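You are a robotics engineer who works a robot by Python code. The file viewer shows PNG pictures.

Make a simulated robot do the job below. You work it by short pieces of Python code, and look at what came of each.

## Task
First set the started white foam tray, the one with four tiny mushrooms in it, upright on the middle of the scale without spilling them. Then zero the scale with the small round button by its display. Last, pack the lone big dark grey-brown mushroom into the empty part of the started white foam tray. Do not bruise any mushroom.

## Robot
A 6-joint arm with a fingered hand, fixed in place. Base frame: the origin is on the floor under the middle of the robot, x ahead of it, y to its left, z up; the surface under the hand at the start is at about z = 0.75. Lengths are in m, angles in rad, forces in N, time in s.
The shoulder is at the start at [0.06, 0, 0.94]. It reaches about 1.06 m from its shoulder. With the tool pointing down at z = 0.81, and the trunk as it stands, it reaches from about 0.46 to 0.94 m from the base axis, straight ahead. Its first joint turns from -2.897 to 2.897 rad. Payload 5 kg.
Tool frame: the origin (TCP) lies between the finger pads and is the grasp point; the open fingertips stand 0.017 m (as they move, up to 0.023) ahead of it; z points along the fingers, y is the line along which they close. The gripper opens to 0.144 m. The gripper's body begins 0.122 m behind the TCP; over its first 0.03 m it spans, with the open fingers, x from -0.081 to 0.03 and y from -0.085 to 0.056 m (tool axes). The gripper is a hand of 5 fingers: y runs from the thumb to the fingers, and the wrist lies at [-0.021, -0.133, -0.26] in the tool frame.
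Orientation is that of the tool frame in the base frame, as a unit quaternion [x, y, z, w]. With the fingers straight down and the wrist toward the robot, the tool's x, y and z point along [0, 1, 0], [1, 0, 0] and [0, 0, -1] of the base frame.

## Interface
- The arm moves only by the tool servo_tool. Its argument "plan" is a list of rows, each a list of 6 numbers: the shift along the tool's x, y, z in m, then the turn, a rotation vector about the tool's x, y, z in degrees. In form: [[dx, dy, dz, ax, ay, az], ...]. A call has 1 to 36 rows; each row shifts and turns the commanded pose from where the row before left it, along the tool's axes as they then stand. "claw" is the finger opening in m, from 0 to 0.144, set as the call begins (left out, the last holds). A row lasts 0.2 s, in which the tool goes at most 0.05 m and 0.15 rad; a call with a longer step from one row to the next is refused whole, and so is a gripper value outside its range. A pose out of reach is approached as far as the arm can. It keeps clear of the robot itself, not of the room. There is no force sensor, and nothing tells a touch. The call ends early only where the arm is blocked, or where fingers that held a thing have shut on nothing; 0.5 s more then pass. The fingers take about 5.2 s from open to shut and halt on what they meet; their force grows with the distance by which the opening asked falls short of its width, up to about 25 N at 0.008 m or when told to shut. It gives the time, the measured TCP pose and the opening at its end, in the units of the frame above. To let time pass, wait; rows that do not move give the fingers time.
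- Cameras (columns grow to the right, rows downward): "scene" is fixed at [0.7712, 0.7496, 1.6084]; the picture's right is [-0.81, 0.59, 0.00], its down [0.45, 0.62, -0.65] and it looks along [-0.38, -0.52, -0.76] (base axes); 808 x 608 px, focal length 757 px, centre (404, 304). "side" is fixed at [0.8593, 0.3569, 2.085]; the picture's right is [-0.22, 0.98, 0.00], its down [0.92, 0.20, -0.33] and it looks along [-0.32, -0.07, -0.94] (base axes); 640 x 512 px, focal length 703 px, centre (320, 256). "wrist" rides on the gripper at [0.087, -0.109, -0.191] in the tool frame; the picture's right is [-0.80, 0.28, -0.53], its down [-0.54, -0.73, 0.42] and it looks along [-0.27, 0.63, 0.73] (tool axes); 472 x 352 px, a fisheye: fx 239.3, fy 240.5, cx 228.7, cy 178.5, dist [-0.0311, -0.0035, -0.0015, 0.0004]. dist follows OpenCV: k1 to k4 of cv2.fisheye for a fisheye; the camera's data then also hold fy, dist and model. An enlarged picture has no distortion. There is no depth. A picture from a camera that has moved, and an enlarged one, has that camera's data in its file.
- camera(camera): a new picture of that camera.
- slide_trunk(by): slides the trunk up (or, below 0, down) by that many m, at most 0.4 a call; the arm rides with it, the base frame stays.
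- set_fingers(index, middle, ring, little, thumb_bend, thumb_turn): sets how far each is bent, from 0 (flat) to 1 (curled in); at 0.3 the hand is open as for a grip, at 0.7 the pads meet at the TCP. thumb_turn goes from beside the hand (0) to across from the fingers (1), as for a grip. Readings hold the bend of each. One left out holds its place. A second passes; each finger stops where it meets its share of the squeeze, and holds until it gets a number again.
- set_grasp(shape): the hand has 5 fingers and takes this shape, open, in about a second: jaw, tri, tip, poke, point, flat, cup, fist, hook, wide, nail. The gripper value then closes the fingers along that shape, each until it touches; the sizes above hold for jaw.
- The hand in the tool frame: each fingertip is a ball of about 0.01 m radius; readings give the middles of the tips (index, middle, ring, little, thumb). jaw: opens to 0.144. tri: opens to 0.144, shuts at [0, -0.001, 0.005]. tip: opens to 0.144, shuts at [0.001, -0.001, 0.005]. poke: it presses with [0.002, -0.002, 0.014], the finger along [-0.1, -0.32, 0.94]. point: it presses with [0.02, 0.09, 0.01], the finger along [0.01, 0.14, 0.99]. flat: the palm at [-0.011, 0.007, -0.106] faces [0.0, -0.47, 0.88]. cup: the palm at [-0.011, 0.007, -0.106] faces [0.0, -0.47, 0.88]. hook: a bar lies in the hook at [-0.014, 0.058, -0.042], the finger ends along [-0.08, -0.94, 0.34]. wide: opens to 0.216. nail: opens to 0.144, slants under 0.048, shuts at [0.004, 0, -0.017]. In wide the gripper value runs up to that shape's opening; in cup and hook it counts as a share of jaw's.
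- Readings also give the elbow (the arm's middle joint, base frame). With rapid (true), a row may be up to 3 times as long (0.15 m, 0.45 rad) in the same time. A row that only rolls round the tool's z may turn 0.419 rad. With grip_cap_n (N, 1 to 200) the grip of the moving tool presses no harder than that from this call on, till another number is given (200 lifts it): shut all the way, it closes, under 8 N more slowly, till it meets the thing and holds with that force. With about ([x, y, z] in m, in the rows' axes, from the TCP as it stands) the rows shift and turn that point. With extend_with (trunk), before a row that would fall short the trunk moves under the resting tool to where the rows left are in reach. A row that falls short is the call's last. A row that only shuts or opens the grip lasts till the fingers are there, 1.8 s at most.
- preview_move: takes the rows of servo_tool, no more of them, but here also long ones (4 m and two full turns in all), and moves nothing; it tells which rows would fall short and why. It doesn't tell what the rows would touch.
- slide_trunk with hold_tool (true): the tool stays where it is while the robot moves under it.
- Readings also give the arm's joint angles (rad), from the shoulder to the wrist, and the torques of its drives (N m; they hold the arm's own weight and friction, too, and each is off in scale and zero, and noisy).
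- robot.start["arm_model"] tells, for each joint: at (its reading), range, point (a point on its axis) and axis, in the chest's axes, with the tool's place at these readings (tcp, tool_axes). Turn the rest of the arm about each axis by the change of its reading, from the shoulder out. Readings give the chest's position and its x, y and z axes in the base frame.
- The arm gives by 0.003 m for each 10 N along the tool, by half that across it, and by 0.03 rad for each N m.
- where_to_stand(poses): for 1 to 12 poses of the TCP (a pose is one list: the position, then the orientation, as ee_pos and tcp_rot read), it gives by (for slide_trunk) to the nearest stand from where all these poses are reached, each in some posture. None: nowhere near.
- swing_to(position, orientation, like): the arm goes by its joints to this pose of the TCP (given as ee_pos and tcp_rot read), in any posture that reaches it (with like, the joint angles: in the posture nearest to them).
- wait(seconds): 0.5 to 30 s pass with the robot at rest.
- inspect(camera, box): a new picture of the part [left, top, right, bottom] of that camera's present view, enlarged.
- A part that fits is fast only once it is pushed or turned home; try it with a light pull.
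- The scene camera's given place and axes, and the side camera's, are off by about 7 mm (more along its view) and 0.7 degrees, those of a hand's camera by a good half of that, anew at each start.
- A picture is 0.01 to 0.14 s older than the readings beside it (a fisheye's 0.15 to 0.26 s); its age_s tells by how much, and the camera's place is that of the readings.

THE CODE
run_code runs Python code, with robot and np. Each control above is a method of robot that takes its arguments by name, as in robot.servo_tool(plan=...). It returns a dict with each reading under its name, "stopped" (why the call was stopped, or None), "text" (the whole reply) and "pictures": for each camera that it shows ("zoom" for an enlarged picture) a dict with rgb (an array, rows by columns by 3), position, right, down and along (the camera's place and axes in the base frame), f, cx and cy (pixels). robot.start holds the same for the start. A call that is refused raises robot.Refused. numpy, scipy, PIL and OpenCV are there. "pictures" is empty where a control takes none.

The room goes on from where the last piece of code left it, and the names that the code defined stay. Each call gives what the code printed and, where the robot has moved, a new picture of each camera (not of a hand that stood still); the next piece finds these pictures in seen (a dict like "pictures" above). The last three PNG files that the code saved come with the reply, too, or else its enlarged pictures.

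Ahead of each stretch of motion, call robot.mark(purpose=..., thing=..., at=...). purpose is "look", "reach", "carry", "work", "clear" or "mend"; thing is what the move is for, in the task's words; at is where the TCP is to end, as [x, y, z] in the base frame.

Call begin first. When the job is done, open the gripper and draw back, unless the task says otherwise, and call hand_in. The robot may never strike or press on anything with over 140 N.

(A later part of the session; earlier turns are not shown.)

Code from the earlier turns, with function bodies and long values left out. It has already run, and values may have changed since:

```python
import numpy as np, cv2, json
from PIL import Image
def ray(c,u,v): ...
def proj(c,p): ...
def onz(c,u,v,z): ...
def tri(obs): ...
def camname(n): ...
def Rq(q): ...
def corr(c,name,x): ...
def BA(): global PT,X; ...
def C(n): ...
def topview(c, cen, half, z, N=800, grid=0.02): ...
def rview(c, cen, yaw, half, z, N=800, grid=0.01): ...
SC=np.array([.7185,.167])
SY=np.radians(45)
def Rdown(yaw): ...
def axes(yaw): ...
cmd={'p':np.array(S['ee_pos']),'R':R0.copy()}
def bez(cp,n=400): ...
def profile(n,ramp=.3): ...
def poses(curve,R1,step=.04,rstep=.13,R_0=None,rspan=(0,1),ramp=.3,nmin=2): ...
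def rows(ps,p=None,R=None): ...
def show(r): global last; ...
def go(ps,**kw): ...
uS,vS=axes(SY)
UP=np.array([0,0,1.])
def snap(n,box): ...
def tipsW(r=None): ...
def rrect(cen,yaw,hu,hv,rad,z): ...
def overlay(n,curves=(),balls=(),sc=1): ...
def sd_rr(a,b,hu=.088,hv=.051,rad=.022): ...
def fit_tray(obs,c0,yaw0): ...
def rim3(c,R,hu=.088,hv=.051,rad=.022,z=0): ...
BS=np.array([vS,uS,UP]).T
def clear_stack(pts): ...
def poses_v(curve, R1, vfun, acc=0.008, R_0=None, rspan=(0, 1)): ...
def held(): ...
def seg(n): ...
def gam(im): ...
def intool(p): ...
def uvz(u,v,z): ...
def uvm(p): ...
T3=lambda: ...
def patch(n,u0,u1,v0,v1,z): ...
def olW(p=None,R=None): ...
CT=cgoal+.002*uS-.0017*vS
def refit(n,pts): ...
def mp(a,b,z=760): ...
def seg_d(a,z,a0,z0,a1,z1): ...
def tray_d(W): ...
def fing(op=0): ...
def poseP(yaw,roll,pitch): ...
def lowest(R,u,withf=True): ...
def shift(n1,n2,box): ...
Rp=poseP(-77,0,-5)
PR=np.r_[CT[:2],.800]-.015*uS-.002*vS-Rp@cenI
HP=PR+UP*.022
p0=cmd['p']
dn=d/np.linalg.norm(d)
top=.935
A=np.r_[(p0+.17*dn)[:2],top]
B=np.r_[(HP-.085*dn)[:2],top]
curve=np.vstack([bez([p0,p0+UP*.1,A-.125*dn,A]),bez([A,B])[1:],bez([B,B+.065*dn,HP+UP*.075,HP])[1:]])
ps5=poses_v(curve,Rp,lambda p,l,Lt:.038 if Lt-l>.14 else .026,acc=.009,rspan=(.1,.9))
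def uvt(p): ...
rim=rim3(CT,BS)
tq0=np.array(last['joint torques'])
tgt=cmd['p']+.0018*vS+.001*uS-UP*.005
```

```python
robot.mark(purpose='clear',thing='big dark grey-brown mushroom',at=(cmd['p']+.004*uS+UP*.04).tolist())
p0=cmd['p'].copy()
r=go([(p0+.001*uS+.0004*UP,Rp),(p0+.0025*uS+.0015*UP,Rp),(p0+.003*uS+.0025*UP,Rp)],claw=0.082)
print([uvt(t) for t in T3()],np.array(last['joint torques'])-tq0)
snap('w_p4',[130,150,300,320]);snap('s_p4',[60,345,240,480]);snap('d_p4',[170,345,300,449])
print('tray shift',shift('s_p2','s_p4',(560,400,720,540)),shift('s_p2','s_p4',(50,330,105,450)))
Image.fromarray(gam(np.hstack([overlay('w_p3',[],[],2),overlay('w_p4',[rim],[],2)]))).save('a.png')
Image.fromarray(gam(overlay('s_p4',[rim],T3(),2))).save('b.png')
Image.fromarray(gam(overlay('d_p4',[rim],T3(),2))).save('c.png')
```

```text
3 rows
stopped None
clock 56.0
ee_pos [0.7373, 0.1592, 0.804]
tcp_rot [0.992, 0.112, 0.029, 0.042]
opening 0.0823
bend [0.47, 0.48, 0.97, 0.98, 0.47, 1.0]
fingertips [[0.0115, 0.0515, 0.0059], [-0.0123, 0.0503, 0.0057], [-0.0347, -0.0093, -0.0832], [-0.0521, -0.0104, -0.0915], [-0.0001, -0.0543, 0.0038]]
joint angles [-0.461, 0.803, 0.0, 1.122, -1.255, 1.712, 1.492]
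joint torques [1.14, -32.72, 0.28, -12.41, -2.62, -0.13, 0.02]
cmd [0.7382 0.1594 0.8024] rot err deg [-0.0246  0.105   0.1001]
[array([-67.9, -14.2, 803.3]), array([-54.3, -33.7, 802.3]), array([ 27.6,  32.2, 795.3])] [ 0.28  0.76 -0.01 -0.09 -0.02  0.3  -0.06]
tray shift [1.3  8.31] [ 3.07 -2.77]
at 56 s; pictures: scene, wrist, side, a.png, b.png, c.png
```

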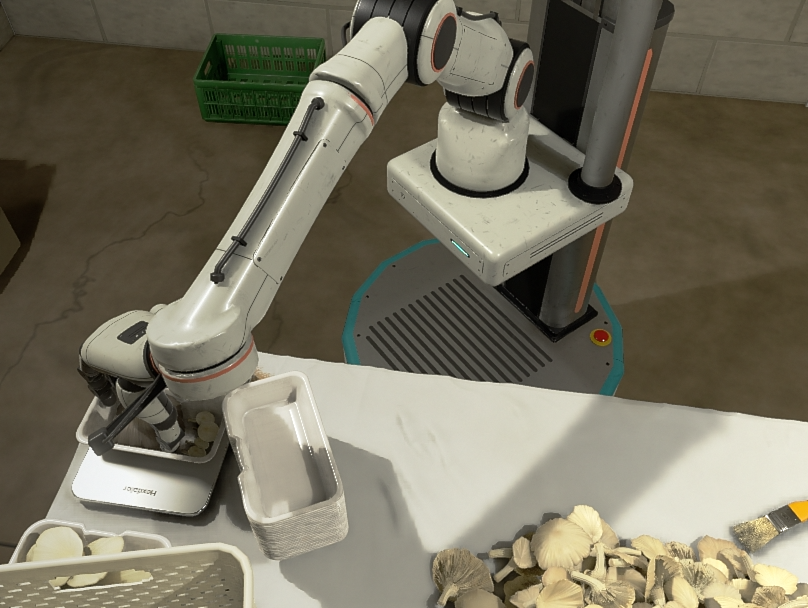

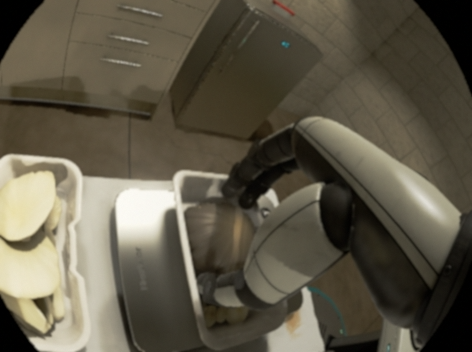

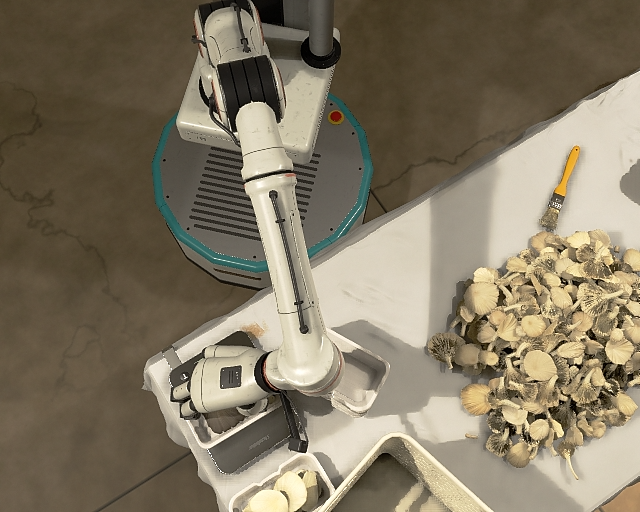

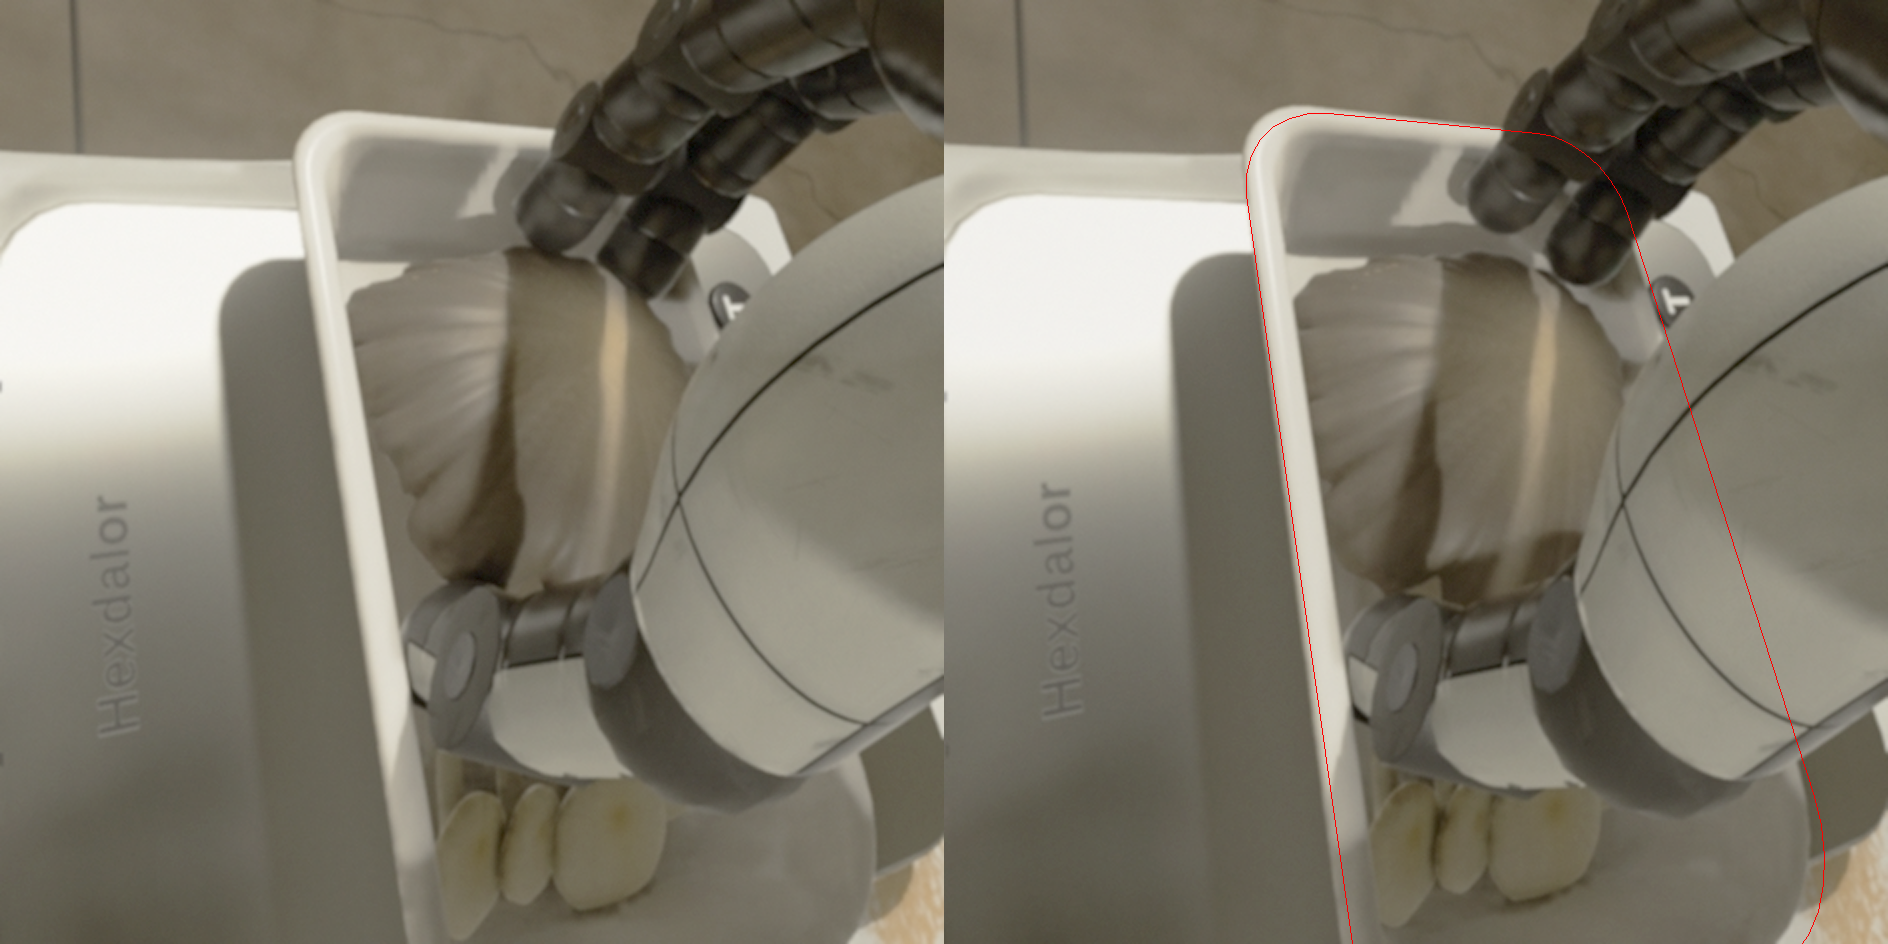

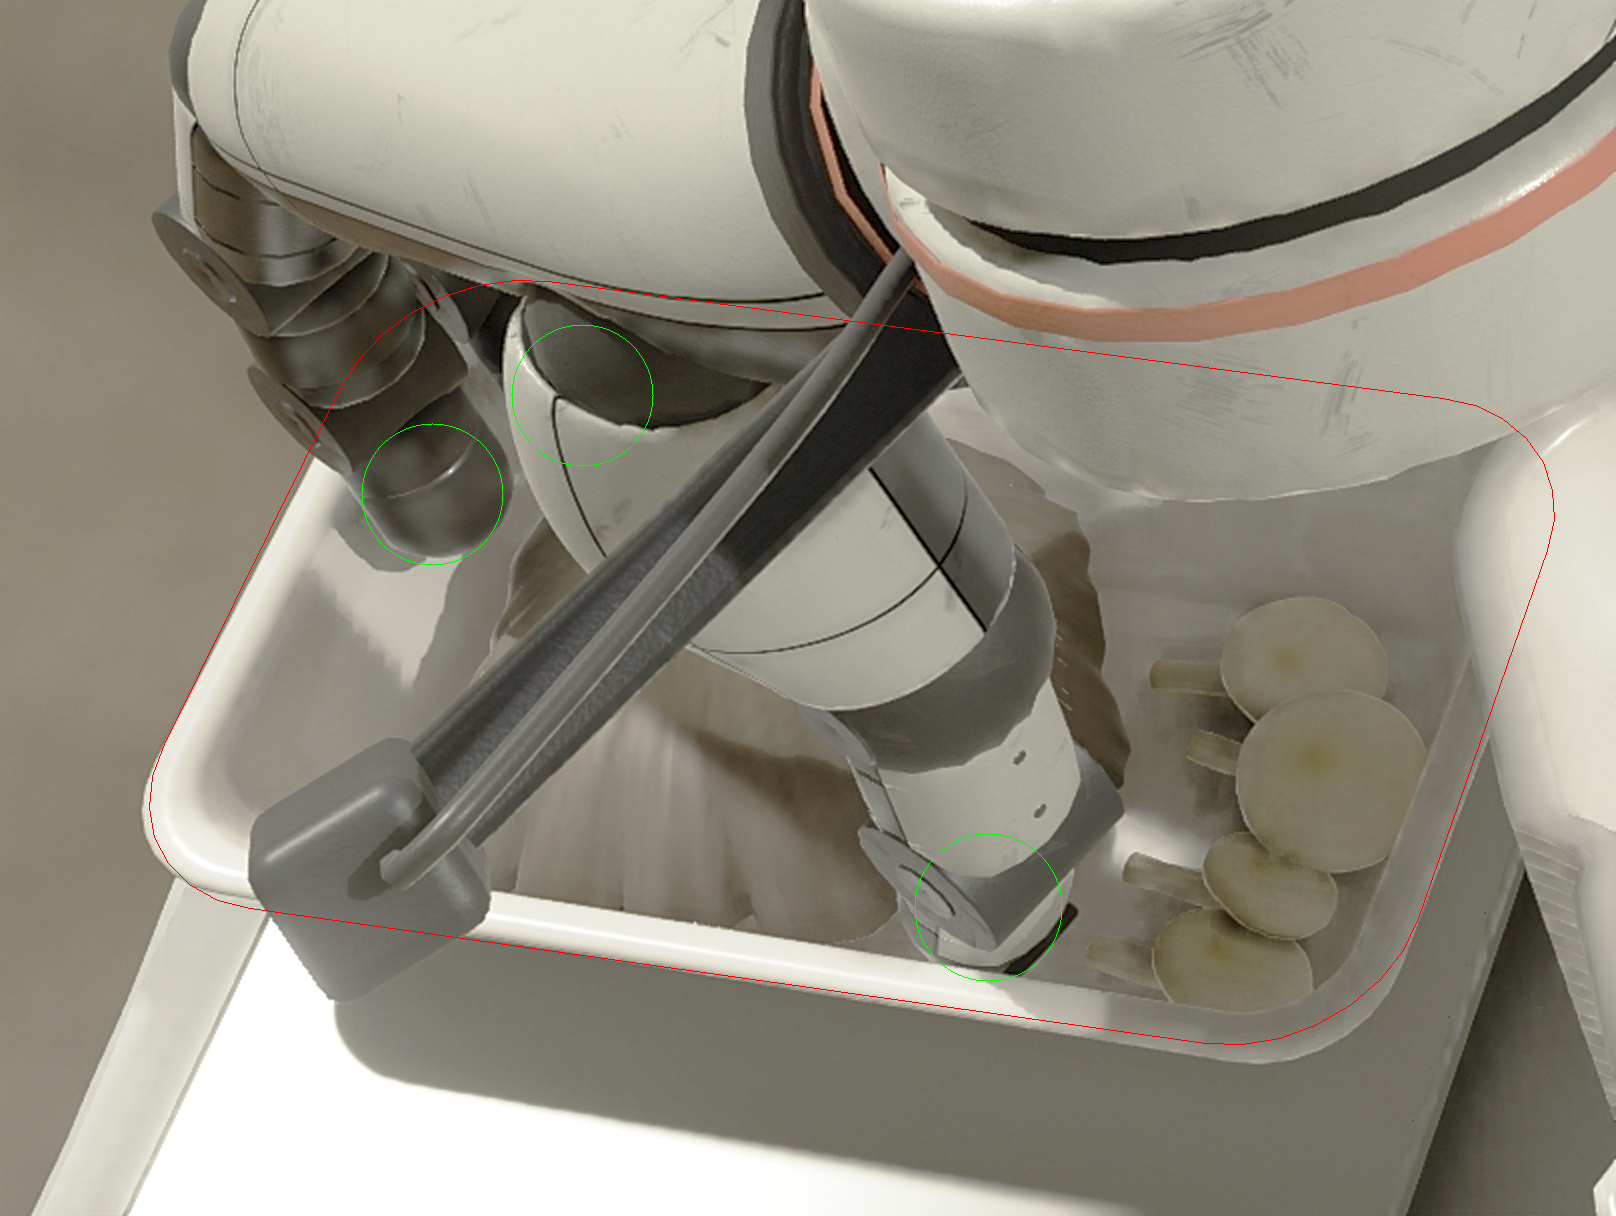

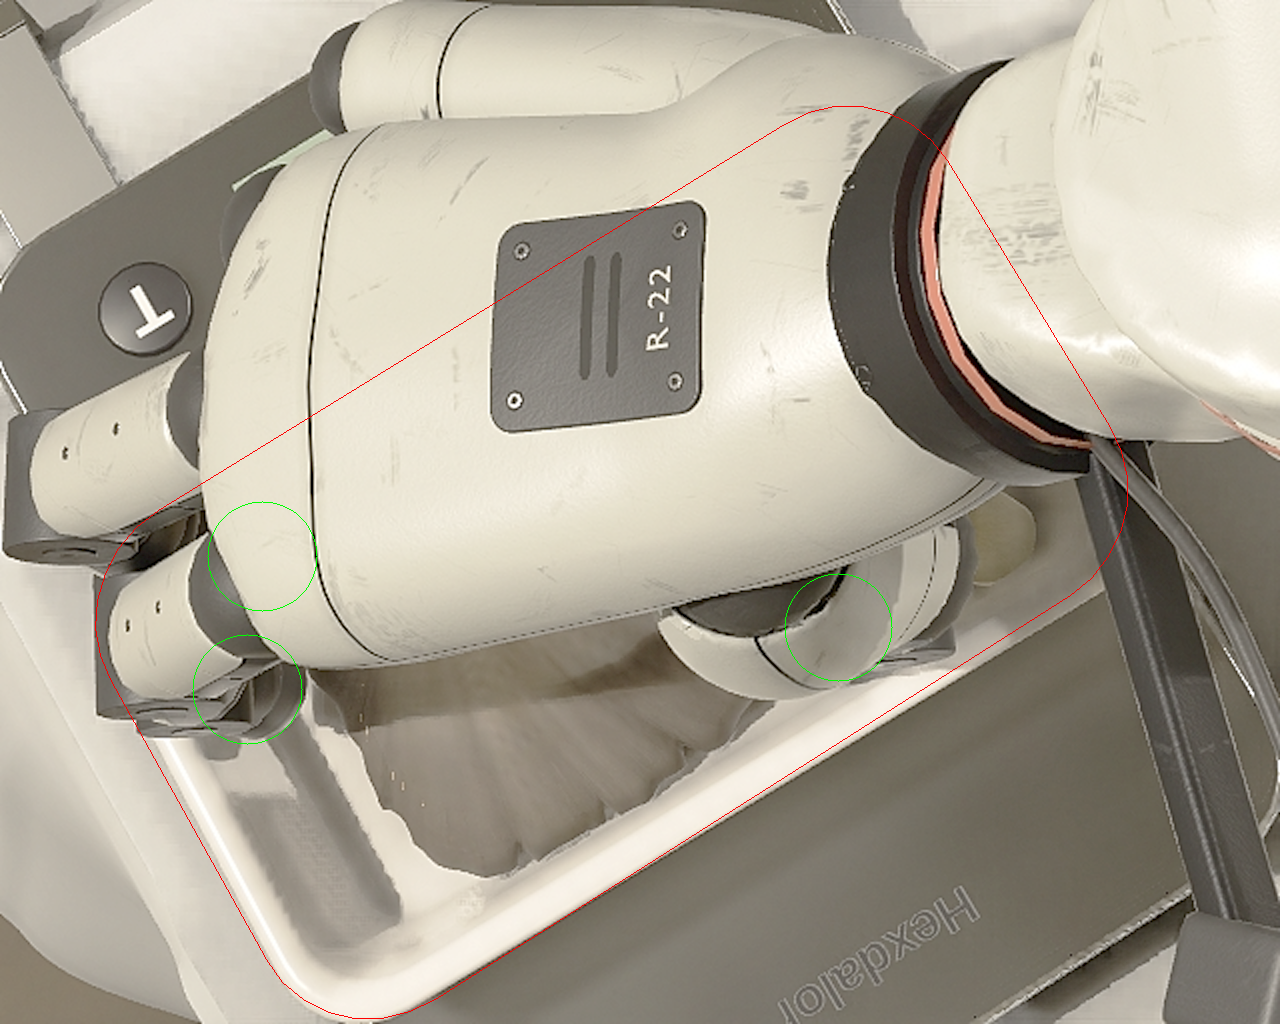

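```python
END=np.array([.64,.06,.97])
robot.mark(purpose='clear',thing='big dark grey-brown mushroom',at=END.tolist())
r=go(poses_v(bez([cmd['p'],cmd['p']+UP*.032]),Rp,lambda p,l,Lt:.005 if l<.006 else .016,acc=.01))
snap('s_p5',[60,345,240,480])
sh5=shift('s_p4','s_p5',(560,440,700,540));print('tray shift',sh5)
if sh5 is not None and np.linalg.norm(sh5)<8:
    p0=cmd['p']
    r=go(poses_v(bez([p0,p0+UP*.08,END]),poseP(-62,0,0),lambda p,l,Lt:.03,acc=.009),claw=0.144,grip_cap_n=200)
snap('s_e',[55,335,265,520]);snap('d_e',[155,325,315,480])
Image.fromarray(overlay('s_e',sc=2)).save('a.png')
Image.fromarray(np.hstack([rview(C(n),SC,SY,.125,.797) for n in('s_e','d_e')])).save('b.png')
```

```text
5 rows
stopped None
clock 57.7
ee_pos [0.7378, 0.1597, 0.8347]
tcp_rot [0.993, 0.11, 0.029, 0.041]
opening 0.0821
bend [0.47, 0.47, 0.95, 0.96, 0.47, 1.0]
fingertips [[0.0115, 0.0515, 0.0059], [-0.012, 0.0512, 0.0065], [-0.0347, -0.0107, -0.0785], [-0.0506, -0.0125, -0.0878], [0.0001, -0.0528, 0.0038]]
joint angles [-0.461, 0.777, 0.0, 1.087, -1.276, 1.775, 1.422]
joint torques [0.53, -32.77, 0.43, -12.56, -2.74, -0.46, 0.09]
cmd [0.7382 0.1594 0.8344] rot err deg [0.0875 0.1051 0.3435]
tray shift [-0.82  1.02]
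10 rows
stopped None
clock 60.1
ee_pos [0.6395, 0.0612, 0.9718]
tcp_rot [0.97, 0.241, 0.004, 0.007]
opening 0.1431
bend [0.32, 0.3, 0.95, 0.96, 0.3, 0.97]
fingertips [[0.0121, 0.0761, 0.0058], [-0.0119, 0.0829, 0.0067], [-0.0347, -0.0107, -0.0785], [-0.0506, -0.0125, -0.0878], [0.0003, -0.0829, 0.0027]]
joint angles [-0.332, 0.213, 0.0, 1.567, -1.138, 1.557, 1.124]
joint torques [0.42, -22.43, 0.34, -13.8, -2.6, -0.75, 0.08]
cmd [0.64 0.06 0.97] rot err deg [0.0104 0.2501 0.0963]
at 60 s; pictures: scene, wrist, side, a.png, b.png
```

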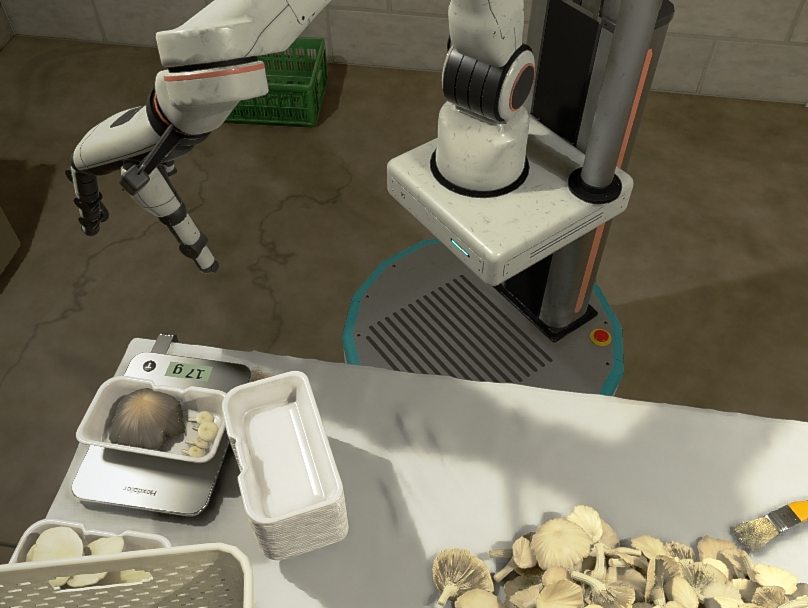

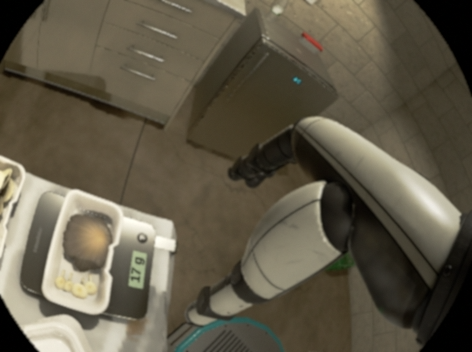

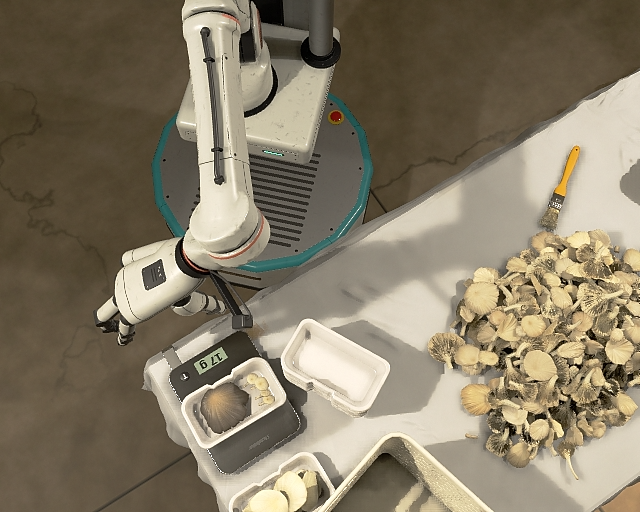

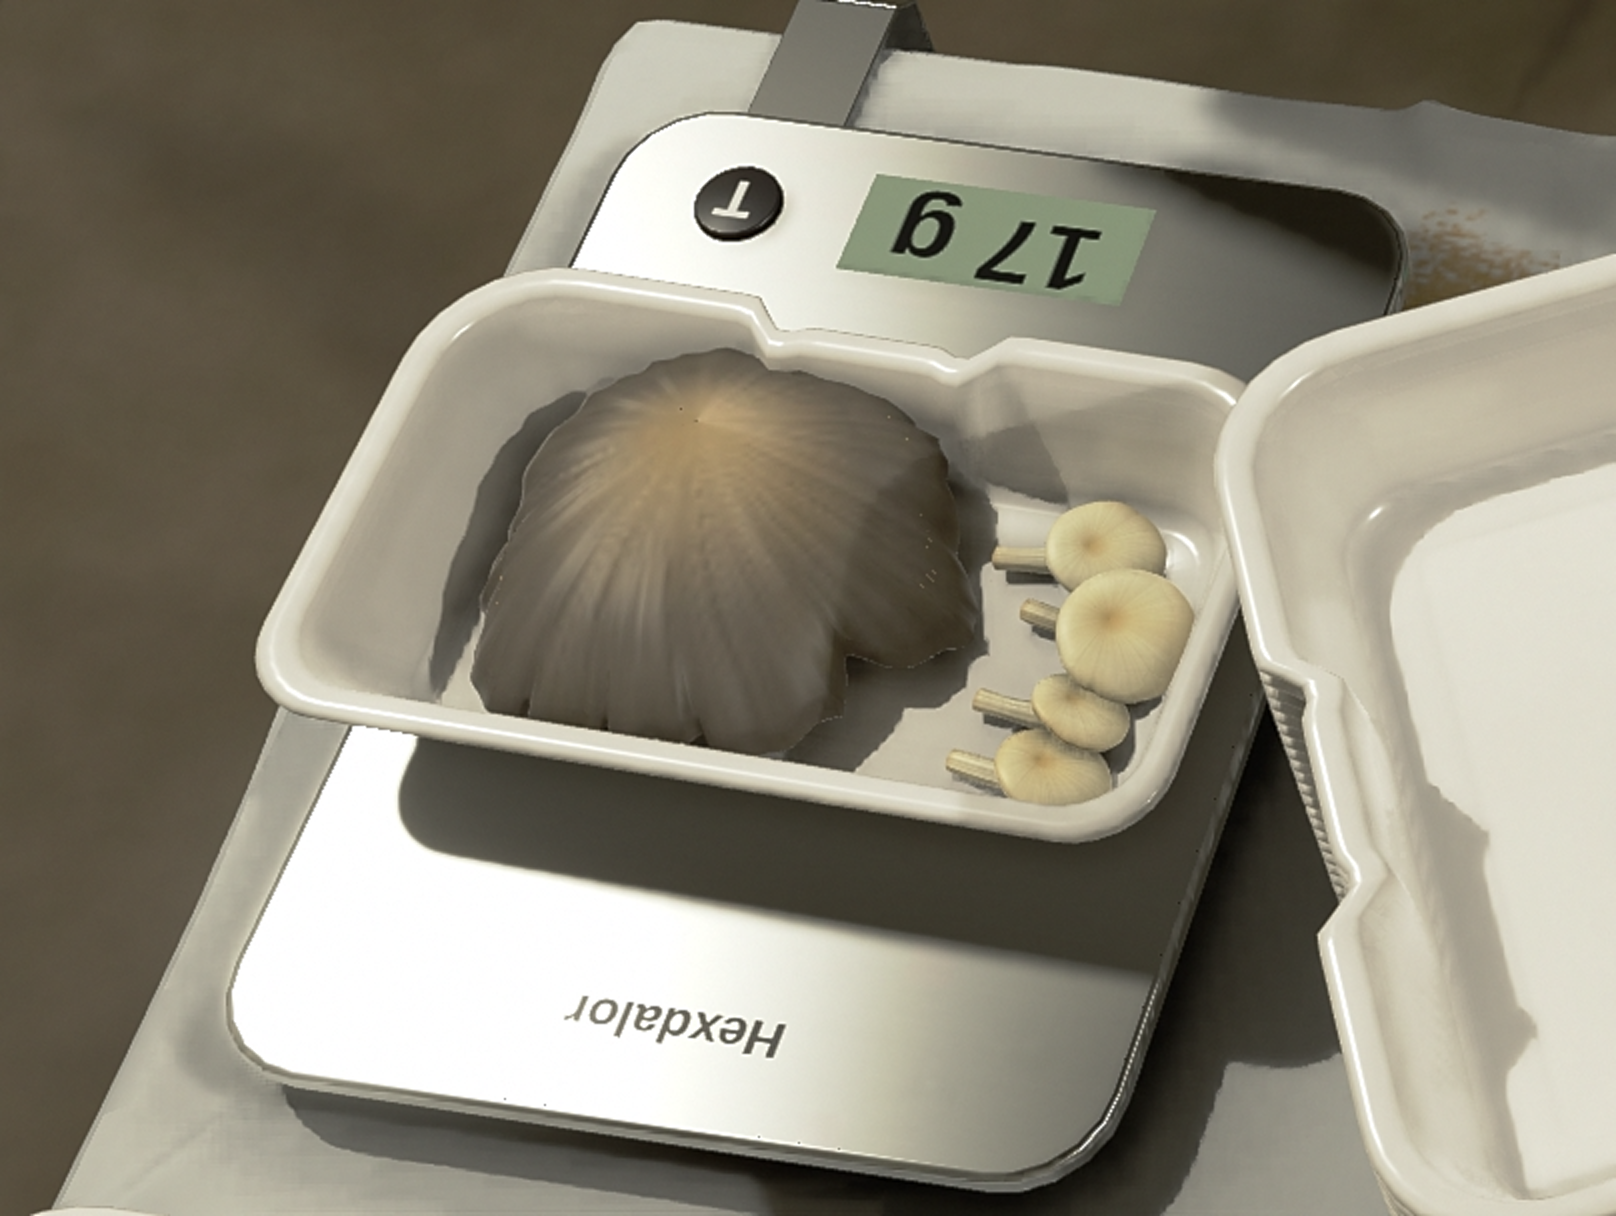

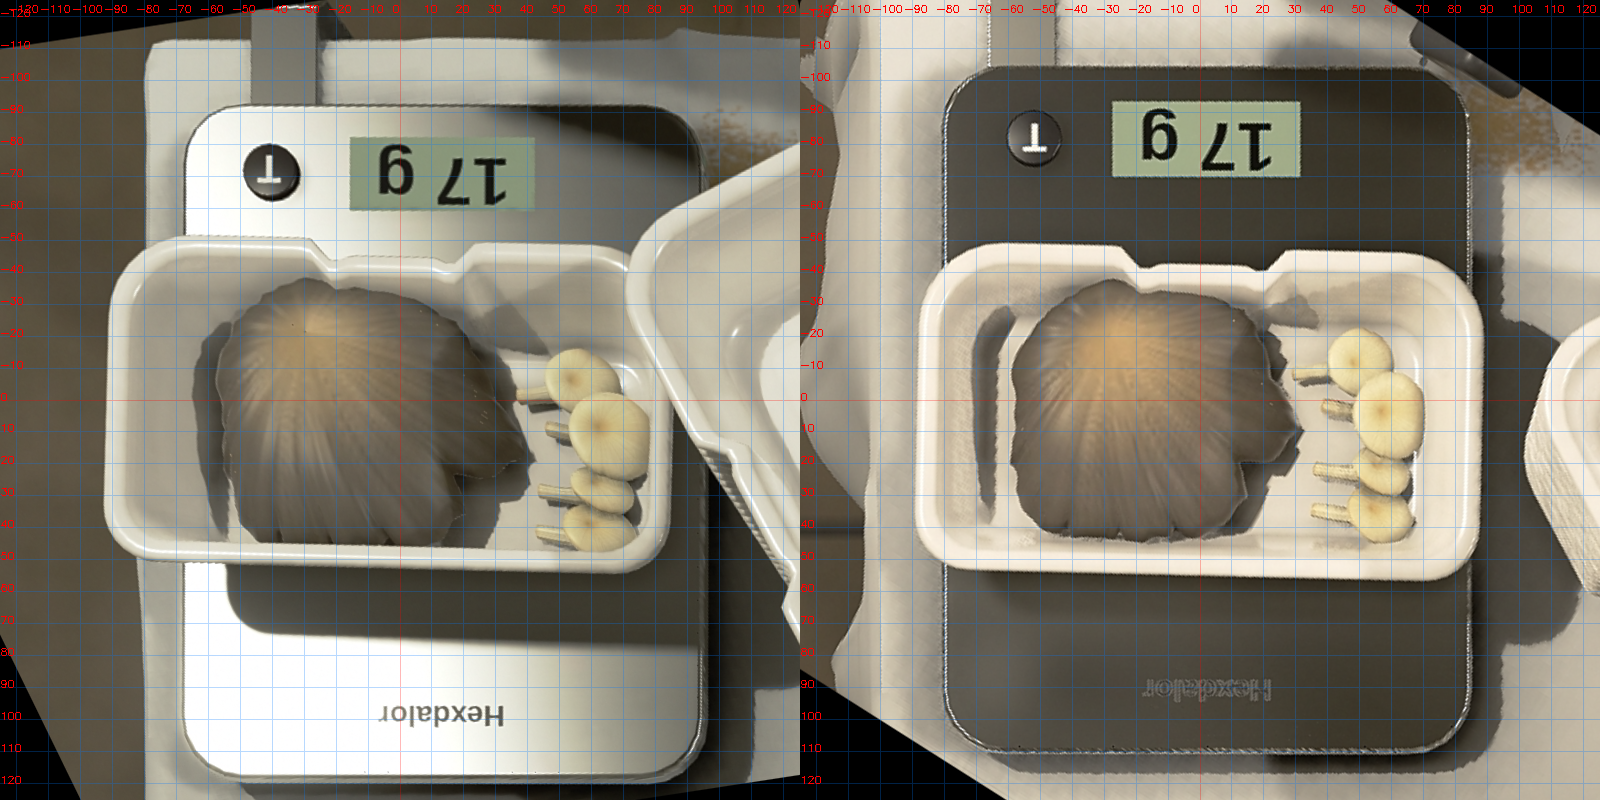

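Request:
hand_in()

```text
Handed in.
```

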